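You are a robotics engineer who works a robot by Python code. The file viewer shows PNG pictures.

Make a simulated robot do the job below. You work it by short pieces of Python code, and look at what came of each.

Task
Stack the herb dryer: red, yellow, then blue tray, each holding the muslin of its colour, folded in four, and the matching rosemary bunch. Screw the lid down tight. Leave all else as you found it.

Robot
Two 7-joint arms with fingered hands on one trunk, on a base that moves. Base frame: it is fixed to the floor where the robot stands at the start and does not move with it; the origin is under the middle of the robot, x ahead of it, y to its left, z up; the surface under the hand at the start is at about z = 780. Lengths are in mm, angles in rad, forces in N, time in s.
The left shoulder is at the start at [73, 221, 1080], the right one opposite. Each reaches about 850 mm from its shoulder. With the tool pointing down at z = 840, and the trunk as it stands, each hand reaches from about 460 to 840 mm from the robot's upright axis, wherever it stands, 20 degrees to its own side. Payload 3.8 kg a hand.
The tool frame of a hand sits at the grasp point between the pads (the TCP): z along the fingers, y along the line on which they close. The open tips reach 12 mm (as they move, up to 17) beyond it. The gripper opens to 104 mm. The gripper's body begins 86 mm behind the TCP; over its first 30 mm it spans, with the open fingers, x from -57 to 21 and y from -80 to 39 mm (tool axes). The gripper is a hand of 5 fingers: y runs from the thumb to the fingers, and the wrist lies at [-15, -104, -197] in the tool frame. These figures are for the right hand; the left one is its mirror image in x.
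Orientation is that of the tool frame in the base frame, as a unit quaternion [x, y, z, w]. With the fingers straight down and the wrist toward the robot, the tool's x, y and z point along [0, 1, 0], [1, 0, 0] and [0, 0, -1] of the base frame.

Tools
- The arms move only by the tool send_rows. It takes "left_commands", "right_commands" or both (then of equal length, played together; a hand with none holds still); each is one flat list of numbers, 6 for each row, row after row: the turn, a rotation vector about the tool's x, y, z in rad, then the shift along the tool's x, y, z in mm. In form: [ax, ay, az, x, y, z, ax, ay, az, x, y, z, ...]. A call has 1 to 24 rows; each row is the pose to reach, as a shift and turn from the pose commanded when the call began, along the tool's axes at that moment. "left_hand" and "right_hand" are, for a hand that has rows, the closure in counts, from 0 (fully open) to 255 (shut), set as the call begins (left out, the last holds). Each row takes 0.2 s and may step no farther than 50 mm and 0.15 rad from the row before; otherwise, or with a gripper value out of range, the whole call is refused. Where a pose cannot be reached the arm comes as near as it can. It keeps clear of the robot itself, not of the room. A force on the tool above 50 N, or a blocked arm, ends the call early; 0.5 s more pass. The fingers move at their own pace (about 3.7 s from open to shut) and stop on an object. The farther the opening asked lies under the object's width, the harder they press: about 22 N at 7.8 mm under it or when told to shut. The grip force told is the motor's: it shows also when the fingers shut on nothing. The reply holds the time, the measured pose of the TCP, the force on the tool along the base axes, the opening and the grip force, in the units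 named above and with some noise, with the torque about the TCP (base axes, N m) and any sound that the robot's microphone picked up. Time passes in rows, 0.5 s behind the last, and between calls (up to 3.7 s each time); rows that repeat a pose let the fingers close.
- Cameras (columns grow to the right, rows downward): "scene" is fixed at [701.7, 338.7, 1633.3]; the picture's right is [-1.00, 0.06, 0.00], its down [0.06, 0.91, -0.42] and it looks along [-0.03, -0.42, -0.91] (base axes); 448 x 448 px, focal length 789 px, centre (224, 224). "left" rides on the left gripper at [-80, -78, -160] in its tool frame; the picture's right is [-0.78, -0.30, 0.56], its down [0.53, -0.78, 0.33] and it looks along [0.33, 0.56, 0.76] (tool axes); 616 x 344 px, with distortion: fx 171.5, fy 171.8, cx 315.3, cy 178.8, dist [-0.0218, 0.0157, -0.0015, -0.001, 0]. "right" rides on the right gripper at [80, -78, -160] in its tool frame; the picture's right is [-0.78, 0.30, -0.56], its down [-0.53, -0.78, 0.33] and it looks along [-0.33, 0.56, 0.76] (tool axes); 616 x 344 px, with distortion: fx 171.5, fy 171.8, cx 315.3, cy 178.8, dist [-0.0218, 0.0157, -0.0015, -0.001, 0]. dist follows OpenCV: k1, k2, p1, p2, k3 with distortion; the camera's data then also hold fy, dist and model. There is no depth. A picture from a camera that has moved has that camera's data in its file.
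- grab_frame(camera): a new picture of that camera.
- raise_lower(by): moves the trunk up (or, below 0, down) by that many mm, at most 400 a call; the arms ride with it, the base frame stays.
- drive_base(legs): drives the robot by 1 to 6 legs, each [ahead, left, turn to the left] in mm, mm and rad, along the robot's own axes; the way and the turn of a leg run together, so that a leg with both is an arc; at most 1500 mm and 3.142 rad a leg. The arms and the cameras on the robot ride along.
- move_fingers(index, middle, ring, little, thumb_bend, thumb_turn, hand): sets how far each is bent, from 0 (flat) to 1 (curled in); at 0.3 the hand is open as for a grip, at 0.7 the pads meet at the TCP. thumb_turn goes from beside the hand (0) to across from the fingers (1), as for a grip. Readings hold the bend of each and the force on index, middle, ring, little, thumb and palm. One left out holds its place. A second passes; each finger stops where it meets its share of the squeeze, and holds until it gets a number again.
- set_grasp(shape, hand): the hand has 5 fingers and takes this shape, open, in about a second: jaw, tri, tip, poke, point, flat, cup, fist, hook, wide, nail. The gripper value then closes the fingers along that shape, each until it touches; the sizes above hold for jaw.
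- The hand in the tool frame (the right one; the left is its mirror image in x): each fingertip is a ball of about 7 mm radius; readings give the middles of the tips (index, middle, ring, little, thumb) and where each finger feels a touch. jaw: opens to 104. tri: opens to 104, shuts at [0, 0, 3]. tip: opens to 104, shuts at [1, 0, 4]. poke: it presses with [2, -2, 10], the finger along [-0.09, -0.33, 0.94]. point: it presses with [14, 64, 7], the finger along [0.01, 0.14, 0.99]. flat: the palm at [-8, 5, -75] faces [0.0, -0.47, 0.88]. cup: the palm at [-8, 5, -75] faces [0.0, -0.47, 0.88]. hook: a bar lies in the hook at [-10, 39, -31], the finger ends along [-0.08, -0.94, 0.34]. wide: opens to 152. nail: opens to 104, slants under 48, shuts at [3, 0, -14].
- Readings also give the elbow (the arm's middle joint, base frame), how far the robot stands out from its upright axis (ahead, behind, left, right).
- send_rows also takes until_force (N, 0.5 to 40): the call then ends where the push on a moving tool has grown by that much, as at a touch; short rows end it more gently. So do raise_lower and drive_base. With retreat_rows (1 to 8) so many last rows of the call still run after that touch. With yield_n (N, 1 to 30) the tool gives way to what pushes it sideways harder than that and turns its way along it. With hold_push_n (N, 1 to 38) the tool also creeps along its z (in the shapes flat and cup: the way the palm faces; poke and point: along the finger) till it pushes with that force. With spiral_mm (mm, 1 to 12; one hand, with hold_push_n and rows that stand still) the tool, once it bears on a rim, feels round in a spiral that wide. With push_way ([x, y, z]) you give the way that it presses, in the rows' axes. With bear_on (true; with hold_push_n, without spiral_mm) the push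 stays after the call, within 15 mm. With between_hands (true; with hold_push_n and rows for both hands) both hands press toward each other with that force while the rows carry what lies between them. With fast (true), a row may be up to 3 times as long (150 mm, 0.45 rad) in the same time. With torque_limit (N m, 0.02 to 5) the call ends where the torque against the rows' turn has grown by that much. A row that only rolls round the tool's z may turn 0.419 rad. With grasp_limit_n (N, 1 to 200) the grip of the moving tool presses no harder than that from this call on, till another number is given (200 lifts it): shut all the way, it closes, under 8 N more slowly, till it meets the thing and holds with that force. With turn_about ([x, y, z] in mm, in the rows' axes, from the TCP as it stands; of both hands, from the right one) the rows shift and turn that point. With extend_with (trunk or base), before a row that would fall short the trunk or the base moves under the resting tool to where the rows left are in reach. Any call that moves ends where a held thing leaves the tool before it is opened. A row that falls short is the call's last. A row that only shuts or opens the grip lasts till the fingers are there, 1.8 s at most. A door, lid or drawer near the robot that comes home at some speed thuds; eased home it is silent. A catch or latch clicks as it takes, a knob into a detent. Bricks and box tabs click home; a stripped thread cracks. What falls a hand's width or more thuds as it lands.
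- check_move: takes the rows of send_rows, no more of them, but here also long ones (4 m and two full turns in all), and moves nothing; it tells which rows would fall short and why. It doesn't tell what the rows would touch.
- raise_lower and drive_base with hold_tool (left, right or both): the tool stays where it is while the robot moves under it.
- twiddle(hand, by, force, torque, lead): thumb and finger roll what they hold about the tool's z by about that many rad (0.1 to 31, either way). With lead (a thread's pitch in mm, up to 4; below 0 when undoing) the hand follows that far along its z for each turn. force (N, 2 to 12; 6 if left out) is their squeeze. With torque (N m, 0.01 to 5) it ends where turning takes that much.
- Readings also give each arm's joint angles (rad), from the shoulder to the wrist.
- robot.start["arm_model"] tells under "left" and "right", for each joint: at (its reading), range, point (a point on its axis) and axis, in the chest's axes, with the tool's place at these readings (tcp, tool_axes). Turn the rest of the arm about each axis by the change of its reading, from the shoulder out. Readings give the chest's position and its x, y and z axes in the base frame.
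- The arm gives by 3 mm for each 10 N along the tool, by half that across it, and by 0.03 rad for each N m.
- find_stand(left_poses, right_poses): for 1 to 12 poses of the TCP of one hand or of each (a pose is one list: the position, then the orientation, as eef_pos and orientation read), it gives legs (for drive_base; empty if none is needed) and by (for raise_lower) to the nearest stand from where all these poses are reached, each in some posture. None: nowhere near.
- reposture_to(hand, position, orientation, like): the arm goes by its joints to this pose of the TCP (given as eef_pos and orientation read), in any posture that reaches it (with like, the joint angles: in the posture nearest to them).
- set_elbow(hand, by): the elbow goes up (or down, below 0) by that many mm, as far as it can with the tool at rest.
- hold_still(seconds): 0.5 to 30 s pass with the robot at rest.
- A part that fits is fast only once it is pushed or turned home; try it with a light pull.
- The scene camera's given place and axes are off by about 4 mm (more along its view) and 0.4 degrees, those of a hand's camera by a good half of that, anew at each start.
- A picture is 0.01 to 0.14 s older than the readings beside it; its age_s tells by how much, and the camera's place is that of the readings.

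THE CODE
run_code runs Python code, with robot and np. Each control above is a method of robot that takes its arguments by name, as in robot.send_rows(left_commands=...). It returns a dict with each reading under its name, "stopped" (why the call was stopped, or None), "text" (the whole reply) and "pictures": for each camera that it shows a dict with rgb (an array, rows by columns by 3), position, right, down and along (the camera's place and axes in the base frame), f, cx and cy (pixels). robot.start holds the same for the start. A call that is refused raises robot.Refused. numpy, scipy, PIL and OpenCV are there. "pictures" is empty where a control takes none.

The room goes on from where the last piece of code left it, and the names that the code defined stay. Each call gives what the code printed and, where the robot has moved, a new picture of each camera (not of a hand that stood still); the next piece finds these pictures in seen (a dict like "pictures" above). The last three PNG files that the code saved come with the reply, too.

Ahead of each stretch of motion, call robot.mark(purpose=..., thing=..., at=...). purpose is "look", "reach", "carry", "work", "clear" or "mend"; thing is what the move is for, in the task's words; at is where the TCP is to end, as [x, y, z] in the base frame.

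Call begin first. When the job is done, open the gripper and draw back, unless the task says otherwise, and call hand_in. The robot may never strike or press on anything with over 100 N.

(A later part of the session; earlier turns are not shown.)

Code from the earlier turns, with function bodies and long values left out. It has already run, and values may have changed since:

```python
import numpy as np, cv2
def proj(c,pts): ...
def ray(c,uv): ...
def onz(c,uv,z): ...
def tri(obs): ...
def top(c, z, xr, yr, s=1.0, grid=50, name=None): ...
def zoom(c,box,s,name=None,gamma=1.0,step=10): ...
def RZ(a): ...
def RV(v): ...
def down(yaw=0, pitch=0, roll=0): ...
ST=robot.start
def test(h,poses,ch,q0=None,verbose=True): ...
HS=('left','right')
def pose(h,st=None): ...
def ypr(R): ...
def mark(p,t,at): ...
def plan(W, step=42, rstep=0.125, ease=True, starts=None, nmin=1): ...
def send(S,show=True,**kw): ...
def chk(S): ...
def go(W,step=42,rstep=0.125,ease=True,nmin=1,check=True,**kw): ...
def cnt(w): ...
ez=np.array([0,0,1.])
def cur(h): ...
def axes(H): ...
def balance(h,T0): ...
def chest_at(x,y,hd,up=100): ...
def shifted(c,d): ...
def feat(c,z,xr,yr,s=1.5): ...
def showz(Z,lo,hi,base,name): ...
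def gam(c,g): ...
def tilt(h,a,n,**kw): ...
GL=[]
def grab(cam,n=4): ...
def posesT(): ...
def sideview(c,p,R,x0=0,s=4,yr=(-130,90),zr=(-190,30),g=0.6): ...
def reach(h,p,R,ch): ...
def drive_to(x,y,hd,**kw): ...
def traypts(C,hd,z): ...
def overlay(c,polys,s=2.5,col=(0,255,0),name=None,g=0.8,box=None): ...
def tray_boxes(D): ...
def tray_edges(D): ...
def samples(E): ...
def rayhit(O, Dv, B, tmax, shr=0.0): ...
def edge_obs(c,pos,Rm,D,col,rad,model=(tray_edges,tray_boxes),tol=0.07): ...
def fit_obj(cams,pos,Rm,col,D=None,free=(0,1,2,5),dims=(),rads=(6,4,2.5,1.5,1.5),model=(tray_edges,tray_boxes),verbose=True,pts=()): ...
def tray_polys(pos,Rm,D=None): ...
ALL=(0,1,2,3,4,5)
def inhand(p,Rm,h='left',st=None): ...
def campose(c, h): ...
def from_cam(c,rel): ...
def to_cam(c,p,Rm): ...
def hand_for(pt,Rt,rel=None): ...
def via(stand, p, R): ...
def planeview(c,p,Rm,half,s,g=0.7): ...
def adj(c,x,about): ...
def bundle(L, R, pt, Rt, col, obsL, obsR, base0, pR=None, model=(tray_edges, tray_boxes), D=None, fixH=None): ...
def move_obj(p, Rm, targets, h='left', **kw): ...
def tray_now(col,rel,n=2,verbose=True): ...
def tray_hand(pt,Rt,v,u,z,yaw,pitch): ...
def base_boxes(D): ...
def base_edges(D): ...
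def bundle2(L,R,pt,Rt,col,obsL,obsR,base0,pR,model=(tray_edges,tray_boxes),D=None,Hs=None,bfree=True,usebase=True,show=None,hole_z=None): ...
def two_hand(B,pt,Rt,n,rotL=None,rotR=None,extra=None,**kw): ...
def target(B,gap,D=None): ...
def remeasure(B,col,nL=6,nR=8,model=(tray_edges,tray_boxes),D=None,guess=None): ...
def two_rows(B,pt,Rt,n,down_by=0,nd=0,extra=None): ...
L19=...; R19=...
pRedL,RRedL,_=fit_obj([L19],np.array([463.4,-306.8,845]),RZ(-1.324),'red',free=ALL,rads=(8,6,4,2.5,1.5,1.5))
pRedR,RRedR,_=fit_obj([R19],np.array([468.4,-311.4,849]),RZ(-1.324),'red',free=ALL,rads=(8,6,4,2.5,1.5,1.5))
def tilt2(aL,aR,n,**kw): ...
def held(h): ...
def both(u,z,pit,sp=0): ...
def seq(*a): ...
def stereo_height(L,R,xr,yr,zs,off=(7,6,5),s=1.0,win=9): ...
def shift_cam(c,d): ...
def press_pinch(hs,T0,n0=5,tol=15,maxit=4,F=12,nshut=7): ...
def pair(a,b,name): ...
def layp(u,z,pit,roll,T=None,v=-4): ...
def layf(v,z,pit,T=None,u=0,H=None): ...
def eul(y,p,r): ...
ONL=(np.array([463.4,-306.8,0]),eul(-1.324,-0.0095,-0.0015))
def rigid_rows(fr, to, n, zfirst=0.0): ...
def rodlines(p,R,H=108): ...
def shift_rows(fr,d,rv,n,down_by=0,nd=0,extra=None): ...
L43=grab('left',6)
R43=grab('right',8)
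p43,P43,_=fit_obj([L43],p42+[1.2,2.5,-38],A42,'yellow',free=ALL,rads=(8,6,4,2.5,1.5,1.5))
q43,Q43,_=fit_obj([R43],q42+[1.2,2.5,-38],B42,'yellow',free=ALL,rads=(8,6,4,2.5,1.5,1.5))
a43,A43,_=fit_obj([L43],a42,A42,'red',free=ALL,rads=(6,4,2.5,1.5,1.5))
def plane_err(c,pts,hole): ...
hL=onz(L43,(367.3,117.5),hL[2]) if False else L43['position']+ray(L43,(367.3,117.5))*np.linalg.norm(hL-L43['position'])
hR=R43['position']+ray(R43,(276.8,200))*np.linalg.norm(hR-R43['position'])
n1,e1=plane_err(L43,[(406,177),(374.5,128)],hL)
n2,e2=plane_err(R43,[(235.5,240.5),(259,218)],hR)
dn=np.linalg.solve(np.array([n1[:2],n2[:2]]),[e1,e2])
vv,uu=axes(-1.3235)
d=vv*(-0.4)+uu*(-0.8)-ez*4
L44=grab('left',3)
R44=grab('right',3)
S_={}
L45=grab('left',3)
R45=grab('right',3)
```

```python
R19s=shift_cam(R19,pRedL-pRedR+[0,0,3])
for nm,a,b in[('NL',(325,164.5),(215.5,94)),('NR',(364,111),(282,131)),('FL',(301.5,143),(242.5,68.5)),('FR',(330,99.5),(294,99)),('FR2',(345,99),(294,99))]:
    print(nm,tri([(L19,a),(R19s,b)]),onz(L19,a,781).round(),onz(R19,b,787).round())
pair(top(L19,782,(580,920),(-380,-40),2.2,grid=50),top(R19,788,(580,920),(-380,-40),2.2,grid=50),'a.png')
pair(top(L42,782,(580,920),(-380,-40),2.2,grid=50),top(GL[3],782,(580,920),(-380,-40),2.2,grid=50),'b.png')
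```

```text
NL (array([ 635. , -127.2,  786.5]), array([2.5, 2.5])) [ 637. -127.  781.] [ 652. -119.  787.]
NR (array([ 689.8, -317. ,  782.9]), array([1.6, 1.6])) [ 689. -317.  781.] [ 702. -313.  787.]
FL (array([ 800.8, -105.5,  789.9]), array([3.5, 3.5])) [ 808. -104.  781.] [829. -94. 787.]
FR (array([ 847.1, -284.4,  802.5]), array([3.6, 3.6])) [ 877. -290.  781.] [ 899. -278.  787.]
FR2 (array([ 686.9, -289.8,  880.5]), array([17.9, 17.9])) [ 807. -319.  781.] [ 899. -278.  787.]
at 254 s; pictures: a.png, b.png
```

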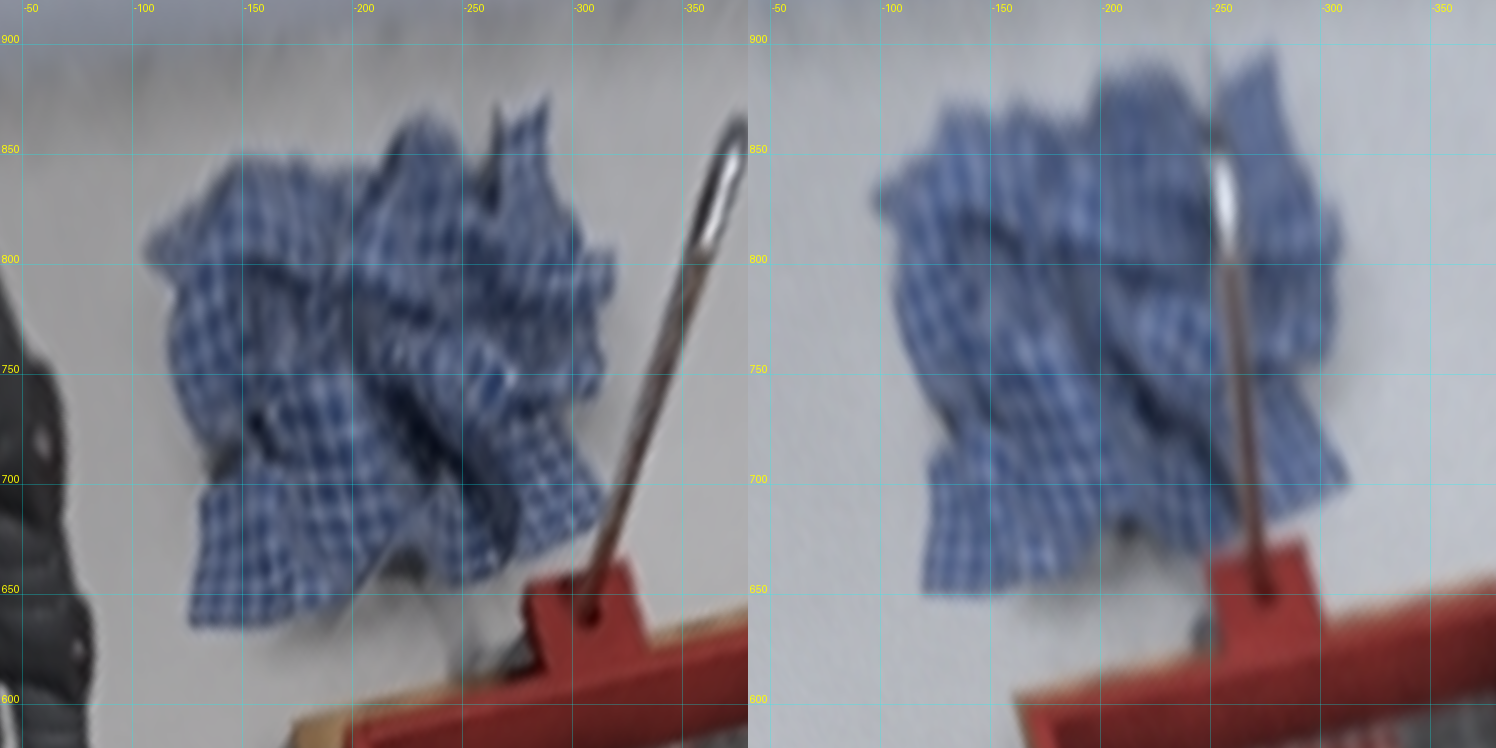

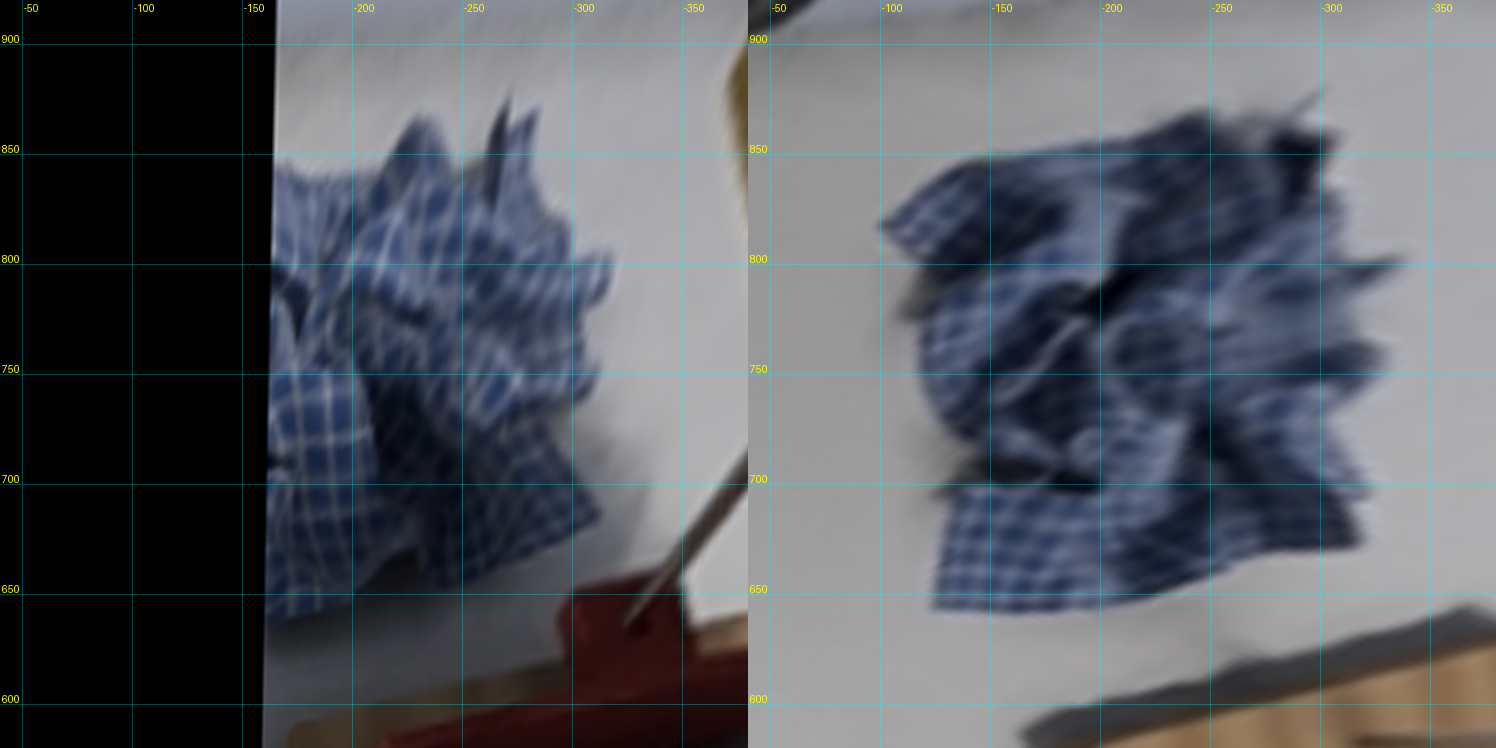

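```python
SB=(68,-190,0.2); ch=chest_at(*SB,100)
gL=(np.array([661,-151,790.]),down(-0.75,0)); gR=(np.array([706,-284,795.]),down(1.3,0))
dL=(np.array([625,-110,1000.]),down(-0.6,0.1)); dR=(np.array([635,-335,1000.]),down(1.05,0.1))
print(test('left',[dL,(gL[0]+ez*60,gL[1]),gL],ch),reach('left',*gL,ch)); print(test('right',[dR,(gR[0]+ez*80,gR[1]),gR],ch),reach('right',*gR,ch))
pl,Rl=pose('left'); pr,Rr=pose('right')
tl=via(SB,*dL); tr=via(SB,*dR); print(tl[0].round(),ypr(tl[1]),tr[0].round(),ypr(tr[1]))
W={'left':[(pl-Rl[:,2]*16+ez*16,Rl),(pl-Rl[:,2]*30+ez*75,RZ(0.2)@Rl@RV([0.15,0,0])),tl],
   'right':[(pr+ez*32,Rr),(pr+ez*100+[0,-25,0],RZ(0.1)@Rr),tr]}
S_=plan(W,step=38)
for h in S_: S_[h]=[pose(h)]*4+S_[h]
print([np.round(p) for p,R in S_['right']]); print([np.round(p) for p,R in S_['left']])
if chk(S_):
    mark('clear','yellow tray',tl[0])
    r=send(S_,left_hand=cnt(31),right_hand=cnt(31))
    L46=grab('left',3); R46=grab('right',3)
    if r['stopped'] is None:
        mark('reach','blue muslin',gL[0])
        r=drive_to(*SB)
        L47=grab('left',6); R47=grab('right',6)
        pair(top(L47,782,(580,920),(-380,-40),2.2,grid=50),top(R47,788,(580,920),(-380,-40),2.2,grid=50),'a.png')
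```

```text
left [ 625. -110. 1000.] err 0.0 margin 0.70 [ 1.89  0.49 -1.86  1.6   1.48 -0.67  0.42] elbow [ 299.  198. 1242.]
left [ 661. -151.  850.] err 0.0 margin 0.57 [ 1.57  0.17 -1.87  1.08  1.67 -0.6  -0.06] elbow [ 341.  113. 1152.]
left [ 661. -151.  790.] err 0.0 margin 0.51 [ 1.44  0.11 -1.88  0.93  1.68 -0.53 -0.16] elbow [ 338.   93. 1115.]
0.5081215607176557 581
right [ 635. -335. 1000.] err 0.0 margin 0.75 [ 0.92  1.12 -0.66  1.76  1.59 -1.14 -0.41] elbow [ 318. -625. 1109.]
right [ 706. -284.  875.] err 0.0 margin 0.80 [ 1.06  0.66 -0.84  1.12  1.5  -1.21 -0.91] elbow [ 389. -515. 1066.]
right [ 706. -284.  795.] err 0.0 margin 0.91 [ 0.99  0.57 -0.85  0.95  1.51 -1.1  -1.06] elbow [ 384. -493. 1043.]
0.7505366831345857 579
[ 394. -271. 1000.] [-0.874  0.1    0.   ] [ 343. -491. 1000.] [0.776 0.1   0.   ]
[array([ 390., -375.,  874.]), array([ 390., -375.,  874.]), array([ 390., -375.,  874.]), array([ 390., -375.,  874.]), array([ 390., -375.,  893.]), array([ 390., -378.,  928.]), array([ 390., -390.,  960.]), array([ 390., -405.,  978.]), array([ 383., -425.,  988.]), array([ 369., -449.,  996.]), array([ 351., -477., 1000.]), array([ 343., -491., 1000.])]
[array([ 437., -214.,  868.]), array([ 437., -214.,  868.]), array([ 437., -214.,  868.]), array([ 437., -214.,  868.]), array([ 436., -209.,  885.]), array([ 435., -203.,  919.]), array([ 435., -200.,  953.]), array([ 434., -200.,  973.]), array([ 427., -210.,  986.]), array([ 416., -230.,  995.]), array([ 401., -258.,  999.]), array([ 394., -271., 1000.])]
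check: every row is in reach
t 257.6 stopped: None base [-164.2, -197.5, -0.074]
  l [ 392.5 -271.   999.8] [-0.876  0.099 -0.008] F [0.0, 0.1, 0.4] T [0.02, 0.02, -0.01] w 30.7 g 0.1 [0.1, 0.0, 0.1, 0.1, 0.0, 0.0] el [163.0, 119.0, 1221.2]
  r [ 340.2 -490.7  998.8] [0.762 0.11  0.003] F [-0.5, 0.5, -0.1] T [-0.07, -0.08, -0.05] w 29.9 g 0.1 [0.0, 0.1, 0.0, 0.1, 0.0, 0.1] el [-44.0, -677.9, 1097.0]
  >> left joints allow a turn about the tool's z of: [1.571, -2.443]
  >> right joints allow a turn about the tool's z of: [3.142, -2.618]
t 260.6 stopped: None base [66.6, -189.1, 0.201]
  l [ 625.7 -110.8  999.9] [-0.606  0.102 -0.013] F [0.0, 0.3, 0.0] T [-0.04, 0.0, -0.03] w 30.7 g 0.1 [0.1, 0.0, 0.1, 0.1, 0.1, 0.0] el [298.9, 203.1, 1221.1]
  r [ 634.1 -336.4  998.1] [1.031 0.109 0.003] F [-0.4, 0.3, 0.1] T [-0.03, -0.05, -0.03] w 29.9 g 0.1 [0.1, 0.0, 0.0, 0.0, 0.0, 0.1] el [312.9, -620.1, 1096.9]
at 261 s; pictures: scene, right, left, a.png
```

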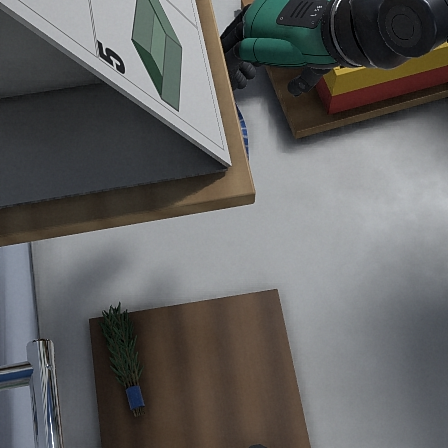

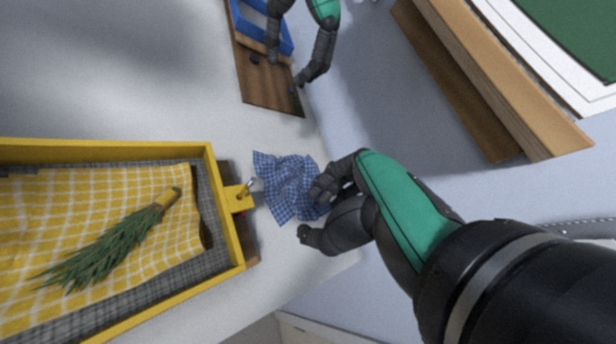

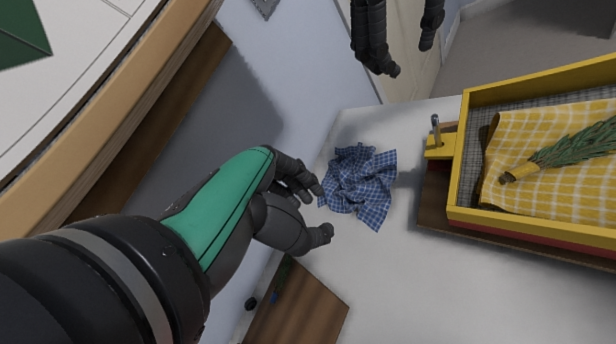

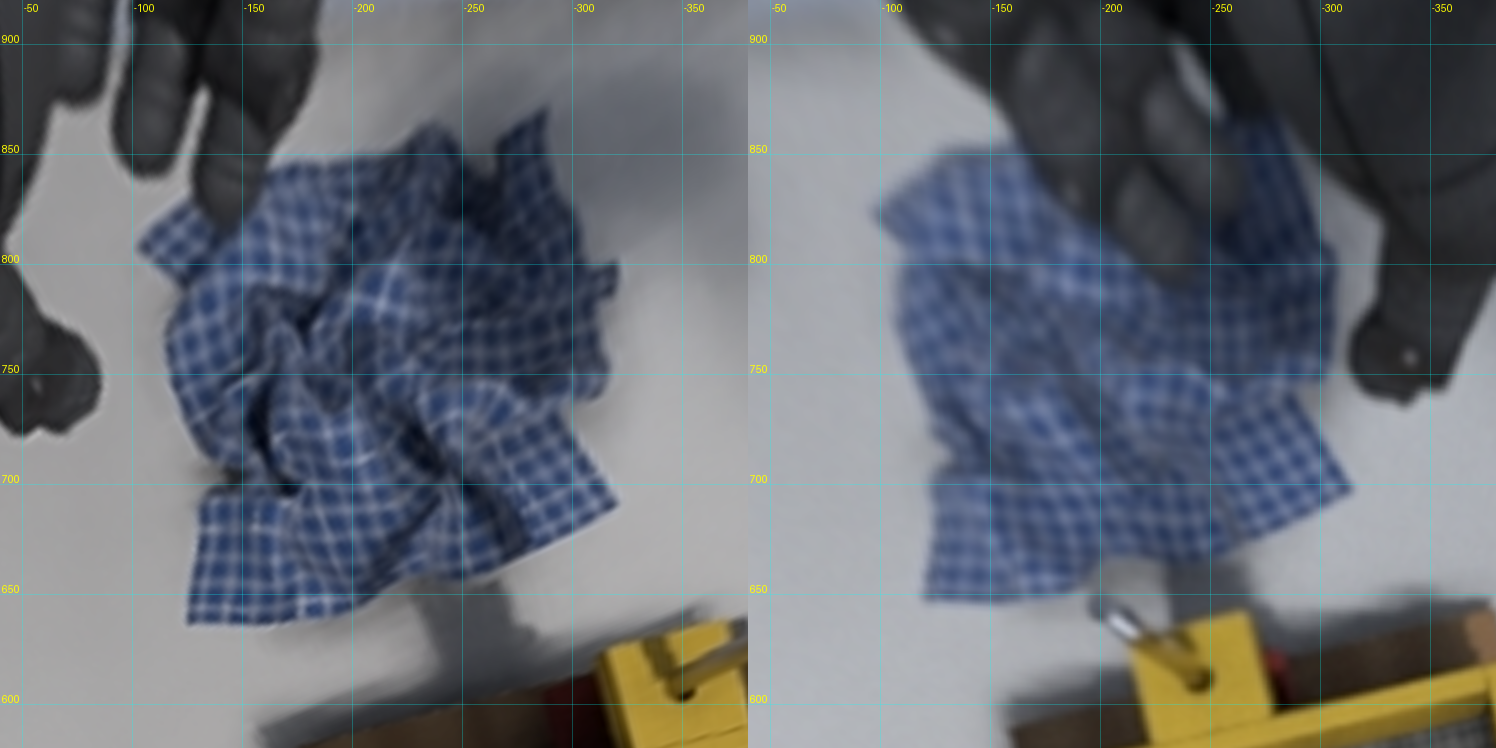

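```python
gL=(np.array([660,-149,795.5]),down(-0.78,0.008))
hR=(np.array([702,-300,885.]),down(1.35,0.02))
W={'left':[(np.array([645,-125,930.]),down(-0.72,0.05)),(gL[0]+ez*45,gL[1]),gL],
   'right':[(np.array([668,-325,965.]),down(1.2,0.06)),(np.array([695,-308,910.]),down(1.32,0.03)),hR]}
mark('reach','blue muslin',gL[0])
r=go(W,step=38)
if r is not None and r['stopped'] is None:
    T0={'left':np.array(ST['left_torque'])}
    okp=press_pinch(('left',),T0)
    print(ST['left_fingertips'])
L48=grab('left',3); R48=grab('right',3)
pair(zoom(L48,(260,100,460,300),3.8),zoom(R48,(190,100,390,300),3.8),'a.png')
```

```text
check: every row is in reach
t 262.4 stopped: None base [66.4, -189.1, 0.201]
  l [ 659.  -149.1  796. ] [-0.776  0.005  0.002] F [0.2, 0.5, 0.8] T [-0.01, 0.05, -0.03] w 30.7 g 0.0 [0.0, 0.0, 0.0, 0.1, 0.0, 0.0] el [333.1, 101.8, 1106.0]
  r [ 701.1 -300.6  885.6] [1.35 0.02 0.  ] F [-0.1, 0.1, -0.1] T [0.0, -0.03, -0.02] w 29.9 g 0.0 [0.0, 0.0, 0.0, 0.0, 0.0, 0.1] el [381.1, -517.2, 1062.9]
  >> left joints allow a turn about the tool's z of: [0.524, 0.0]
  >> right joints allow a turn about the tool's z of: [3.316, -0.524]
bal {'left': -12.6} Fz {'left': 12.3} pitch {'left': 0.008} z {'left': np.float64(788.6)}
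t 265.4 stopped: None base [66.4, -189.1, 0.201]
  l [ 658.8 -149.1  789.7] [-0.776  0.006  0.004] F [-3.1, 2.5, 13.7] T [0.11, 0.16, -0.01] w 0.0 g 11.6 [0.0, 0.0, 0.0, 0.0, 8.8, 0.1] el [331.9, 97.1, 1101.1]
  >> left joints allow a turn about the tool's z of: [0.349, 0.0]
[[-7.3, 0.5, 2.3], [10.9, -0.1, 3.4], [28.1, 0.4, -0.1], [42.6, 1.5, -11.4], [1.2, -8.0, 4.3]]
at 266 s; pictures: scene, right, left, a.png
```

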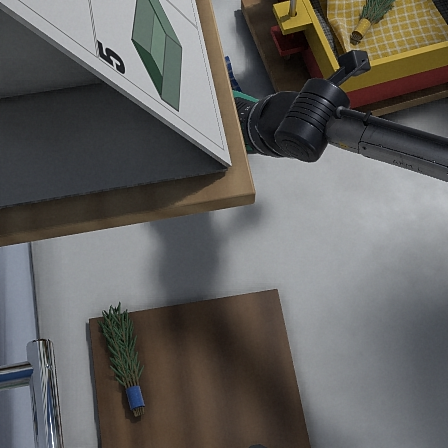

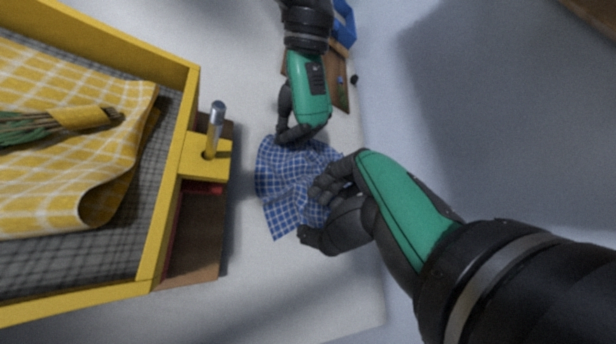

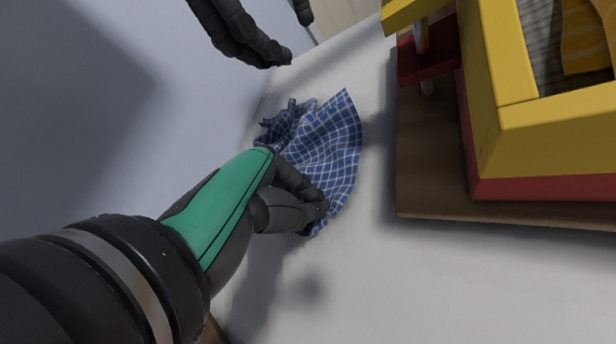

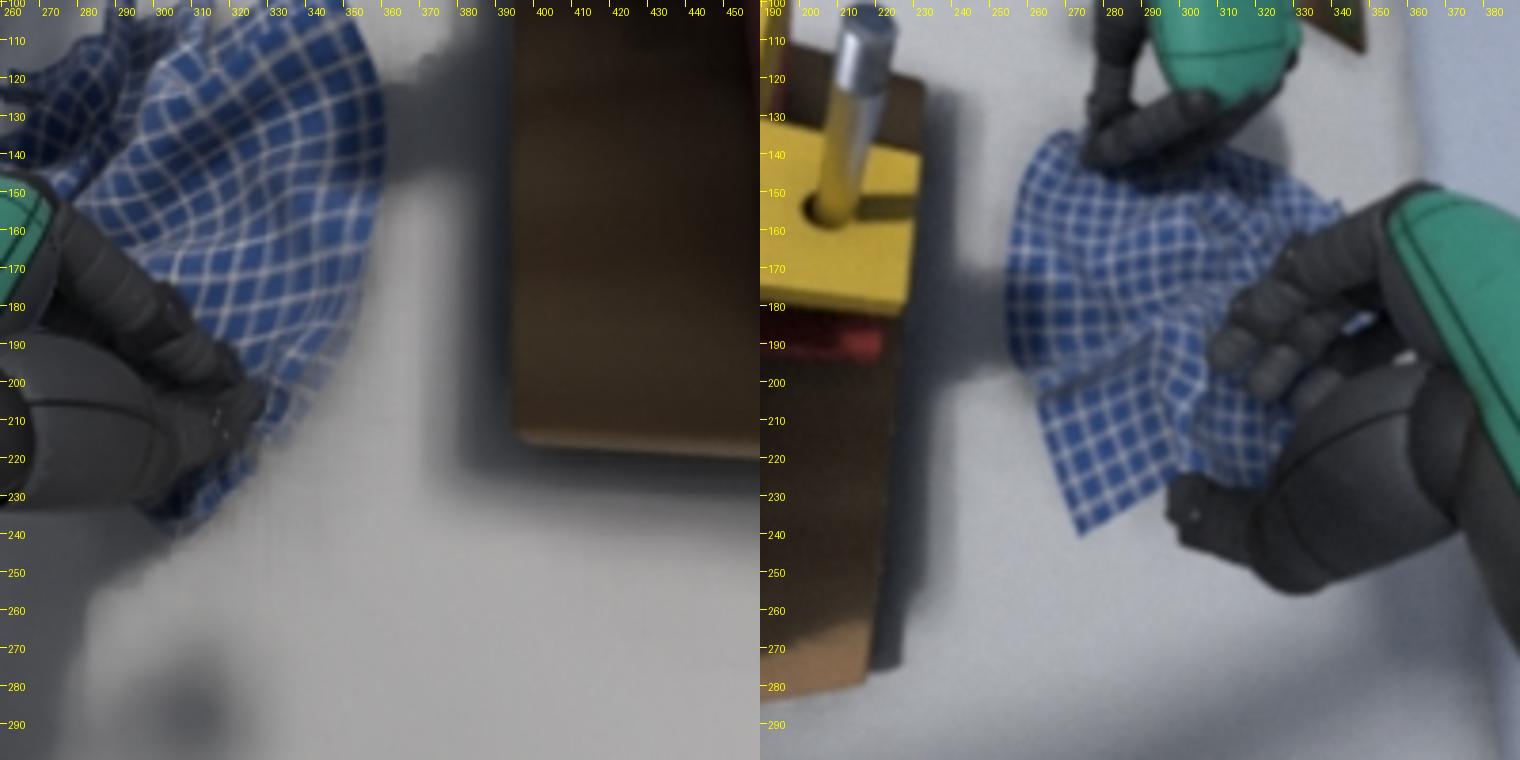

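```python
pl,Rl=pose('left'); de=np.array([-0.3,0.954,0])
mark('work','blue muslin',pl+de*45+ez*35)
r=send({'left':[(pl,Rl),(pl+ez*5,Rl),(pl+ez*14+de*3,Rl),(pl+ez*26+de*14,Rl),(pl+ez*33+de*30,Rl),(pl+ez*35+de*45,Rl)]}); print(held('left'),ST['left_fingertips'])
L49=grab('left',4); R49=grab('right',5)
pair(top(L49,782,(580,860),(-380,-40),2.2,grid=50),top(R49,787,(580,860),(-380,-40),2.2,grid=50),'a.png')
```

```text
t 268.5 stopped: None base [66.4, -189.1, 0.201]
  l [ 646.3 -105.3  818.3] [-0.776  0.005  0.002] F [-0.3, 0.1, 0.4] T [0.01, -0.02, 0.0] w 0.0 g 3.1 [0.0, 0.1, 0.0, 0.1, 0.0, 0.0] el [320.0, 150.9, 1119.0]
  >> left joints allow a turn about the tool's z of: [0.698, 0.0]
False [[-7.0, 4.7, 4.7], [12.5, 2.7, 4.2], [27.8, 4.1, -0.4], [41.9, 5.3, -11.5], [0.6, -2.7, 2.1]]
at 268 s; pictures: scene, left, a.png
```

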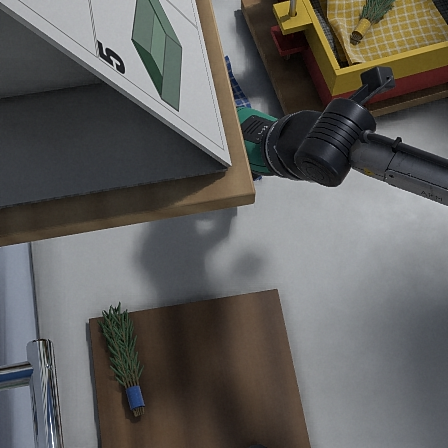

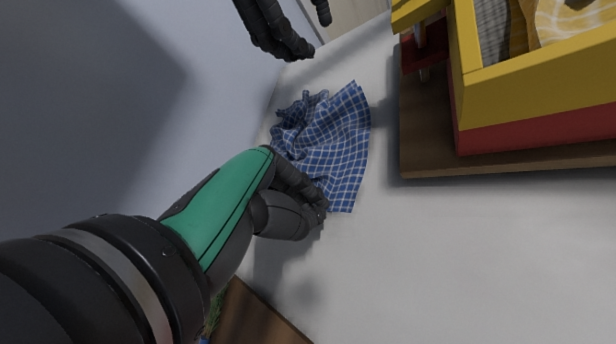

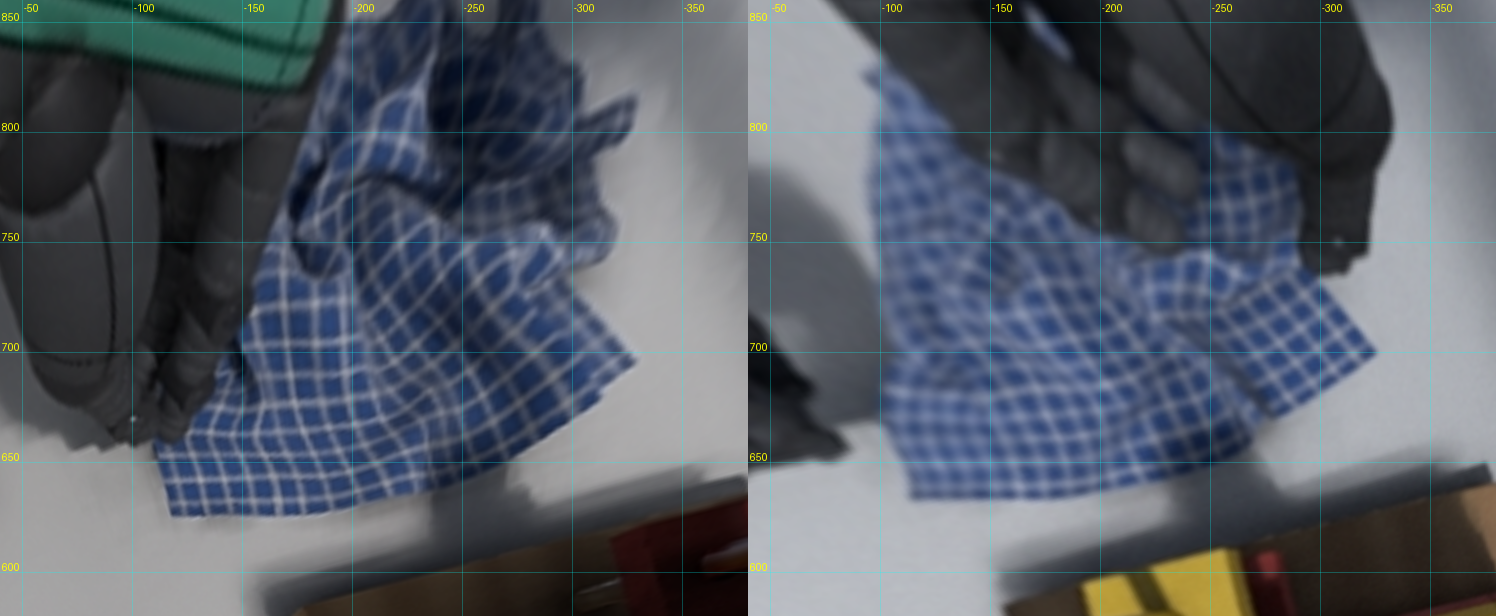

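```python
gL=(np.array([661,-146,795.]),down(-0.72,0.006))
pl,Rl=pose('left')
mark('mend','blue muslin',gL[0])
S_=plan({'left':[(gL[0]+ez*24+[-4,10,0],gL[1]),(gL[0]+ez*12,gL[1]),gL]},step=12,nmin=7)
r=send(S_,left_hand=cnt(34))
T0={'left':np.array(ST['left_torque'])}
okp=press_pinch(('left',),T0,nshut=8); print(ST['left_fingertips'])
if okp and held('left'):
    pl,Rl=pose('left'); de=np.array([-0.3,0.954,0])
    mark('work','blue muslin',pl+de*45+ez*35)
    r=send({'left':[(pl+ez*5,Rl),(pl+ez*14+de*3,Rl),(pl+ez*26+de*14,Rl),(pl+ez*33+de*30,Rl),(pl+ez*35+de*45,Rl)]}); print(held('left'),ST['left_fingertips'])
L49=grab('left',4); R49=grab('right',5)
pair(top(L49,782,(580,860),(-380,-40),2.2,grid=50),top(R49,787,(580,860),(-380,-40),2.2,grid=50),'a.png')
```

```text
t 270.4 stopped: None base [66.4, -189.1, 0.201]
  l [ 660.9 -145.7  793.8] [-0.728  0.002 -0.001] F [0.1, 0.4, 0.5] T [-0.03, 0.03, -0.02] w 35.0 g 0.1 [0.0, 0.0, 0.0, 0.0, 0.0, 0.1] el [332.1, 101.9, 1105.9]
  >> left joints allow a turn about the tool's z of: [0.0, 0.0]
bal {'left': -15.1} Fz {'left': 13.0} pitch {'left': -0.0} z {'left': np.float64(788.9)}
t 273.9 stopped: None base [66.4, -189.2, 0.201]
  l [ 660.6 -147.1  789.3] [-0.721  0.002 -0.001] F [-1.9, 1.6, 11.5] T [0.09, 0.09, -0.01] w 0.0 g 21.7 [0.0, 0.1, 0.1, 0.1, 5.0, 0.0] el [331.9, 97.9, 1102.0]
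  >> left joints allow a turn about the tool's z of: [0.0, 0.0]
[[-6.9, 2.2, 4.1], [11.4, 0.9, 4.6], [28.4, 0.5, 0.8], [42.8, 2.0, -11.6], [0.7, -9.9, 3.8]]
t 275.4 stopped: None base [66.4, -189.1, 0.201]
  l [ 646.8 -102.7  818.3] [-0.721  0.002 -0.001] F [0.0, 0.5, 0.0] T [-0.06, 0.0, -0.02] w 0.0 g 22.4 [0.1, 0.0, 0.1, 0.0, 0.0, 0.0] el [320.0, 152.9, 1121.1]
  >> left joints allow a turn about the tool's z of: [0.698, 0.0]
True [[-6.9, 2.2, 4.1], [11.4, 0.9, 4.6], [28.4, 0.5, 0.8], [42.6, 1.1, -12.5], [1.9, -8.0, 3.7]]
at 275 s; pictures: scene, left, a.png
```

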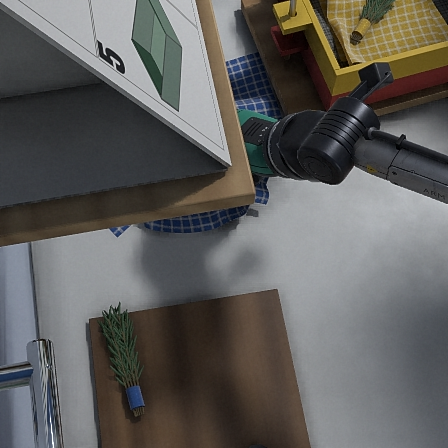

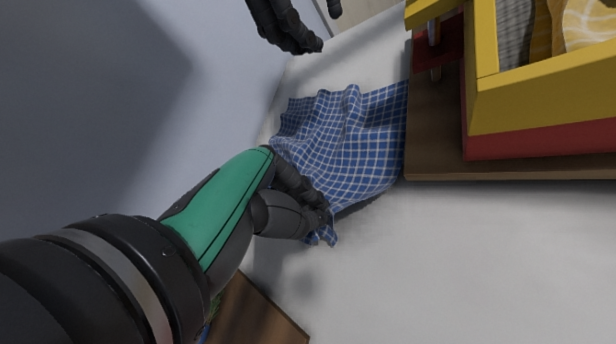

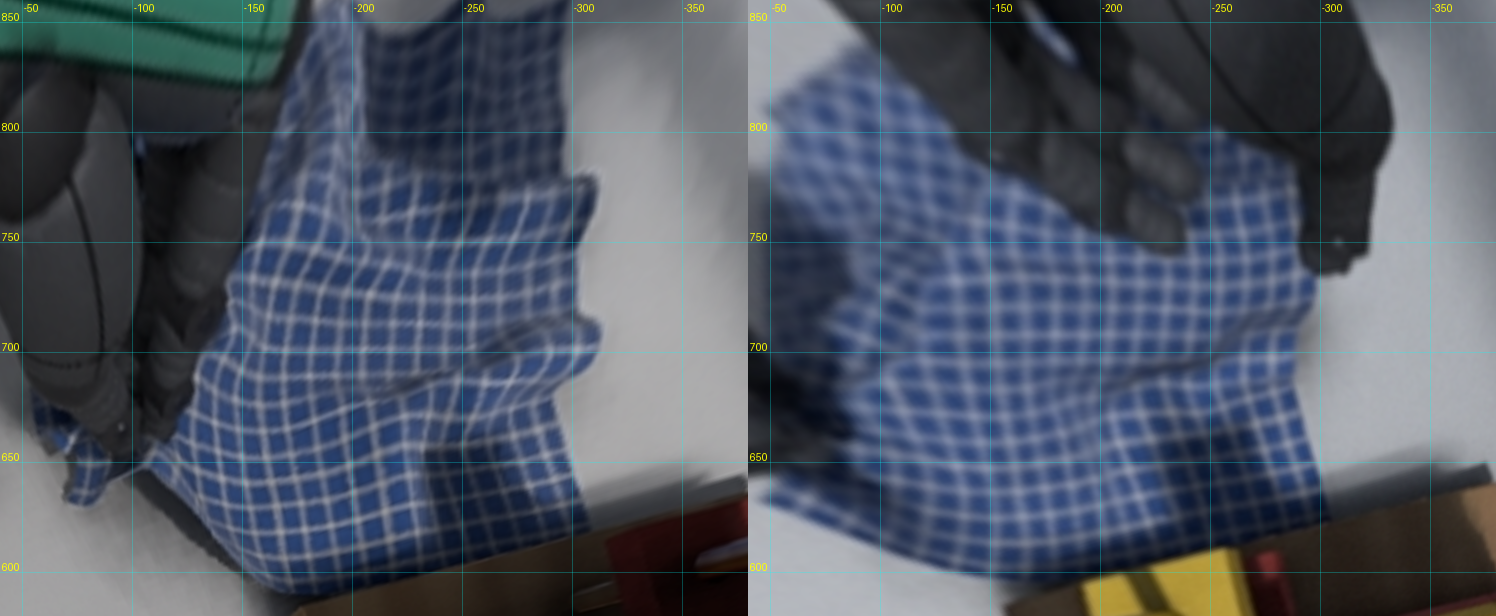

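```python
pl,Rl=pose('left')
tg=np.array([585,-60,801.])
mark('work','blue muslin',tg)
r=go({'left':[(np.array([615,-80,815.]),down(-0.66,0.03)),(tg,down(-0.6,0.05))]},step=14)
print(held('left'))
L50=grab('left',4); R50=grab('right',5); S50=grab('scene',3)
pair(top(L50,782,(520,900),(-360,80),1.8,grid=50),top(R50,787,(520,900),(-360,80),1.8,grid=50),'a.png')
top(S50,782,(520,900),(-360,80),1.8,grid=50,name='b.png')
```

```text
check: every row is in reach
t 277.4 stopped: None base [66.4, -189.2, 0.201]
  l [585.6 -60.4 800.4] [-0.6    0.047 -0.002] F [-0.4, 0.6, 0.3] T [-0.05, -0.03, -0.03] w 0.0 g 21.8 [0.0, 0.0, 0.0, 0.0, 0.0, 0.0] el [277.9, 221.0, 1124.0]
  >> left joints allow a turn about the tool's z of: [0.0, -2.793]
True
at 278 s; pictures: scene, left, a.png, b.png
```

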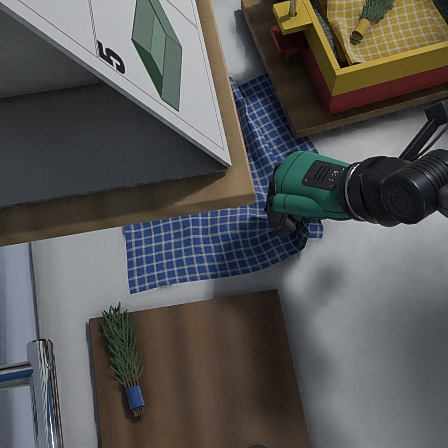

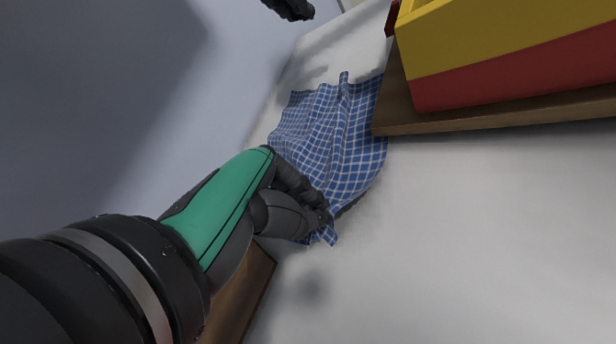

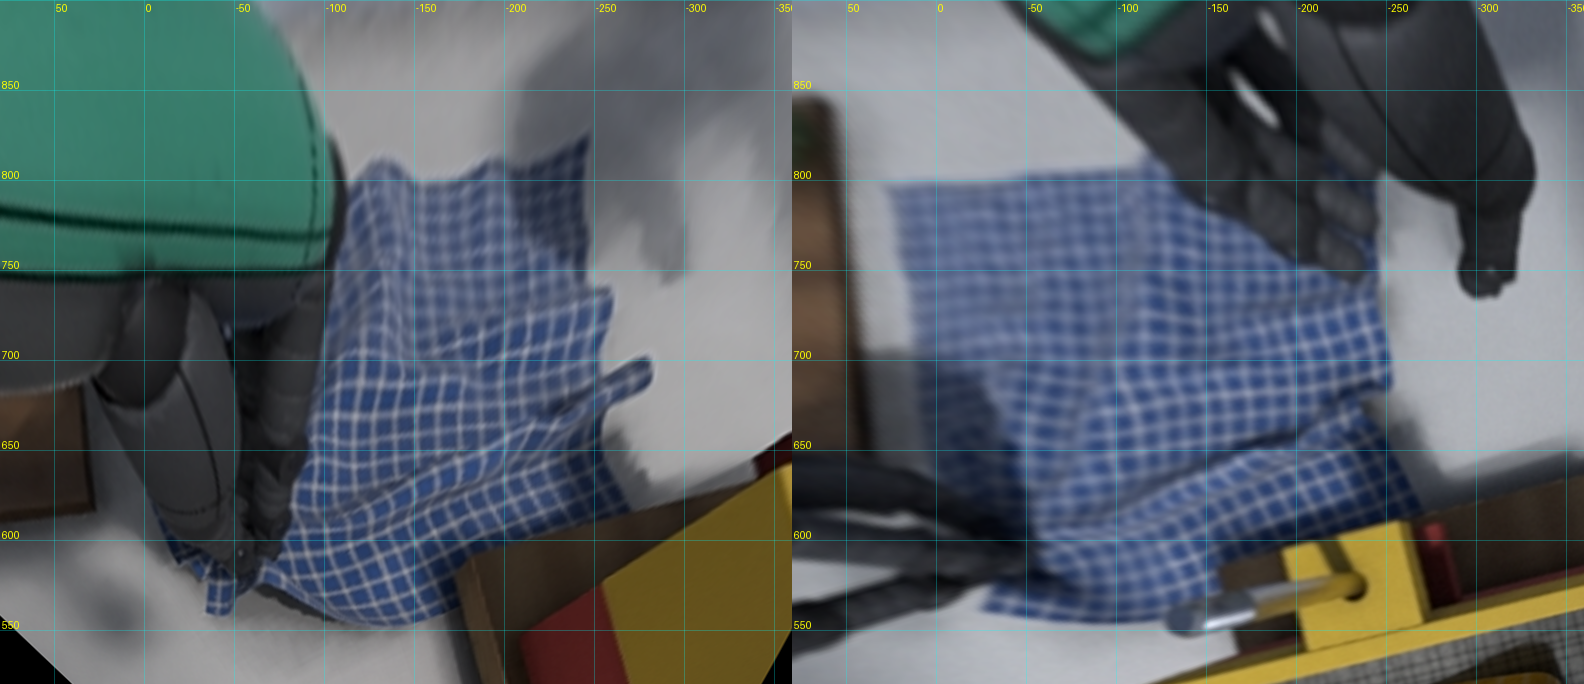

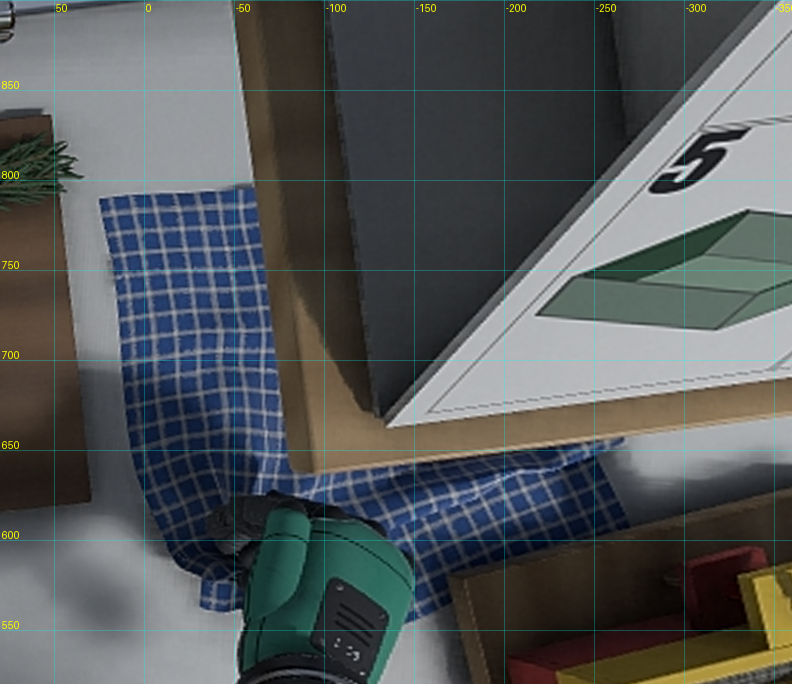

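```python
L50=grab('left',8); R50=grab('right',10)
zoom(L50,(260,55,410,255),6,'a.png',gamma=0.8)
zoom(R50,(200,100,360,240),8,'b.png',gamma=0.8)
zoom(S50,(110,60,340,310),5,'c.png',gamma=0.8)
```

```text
at 278 s; pictures: a.png, b.png, c.png
```

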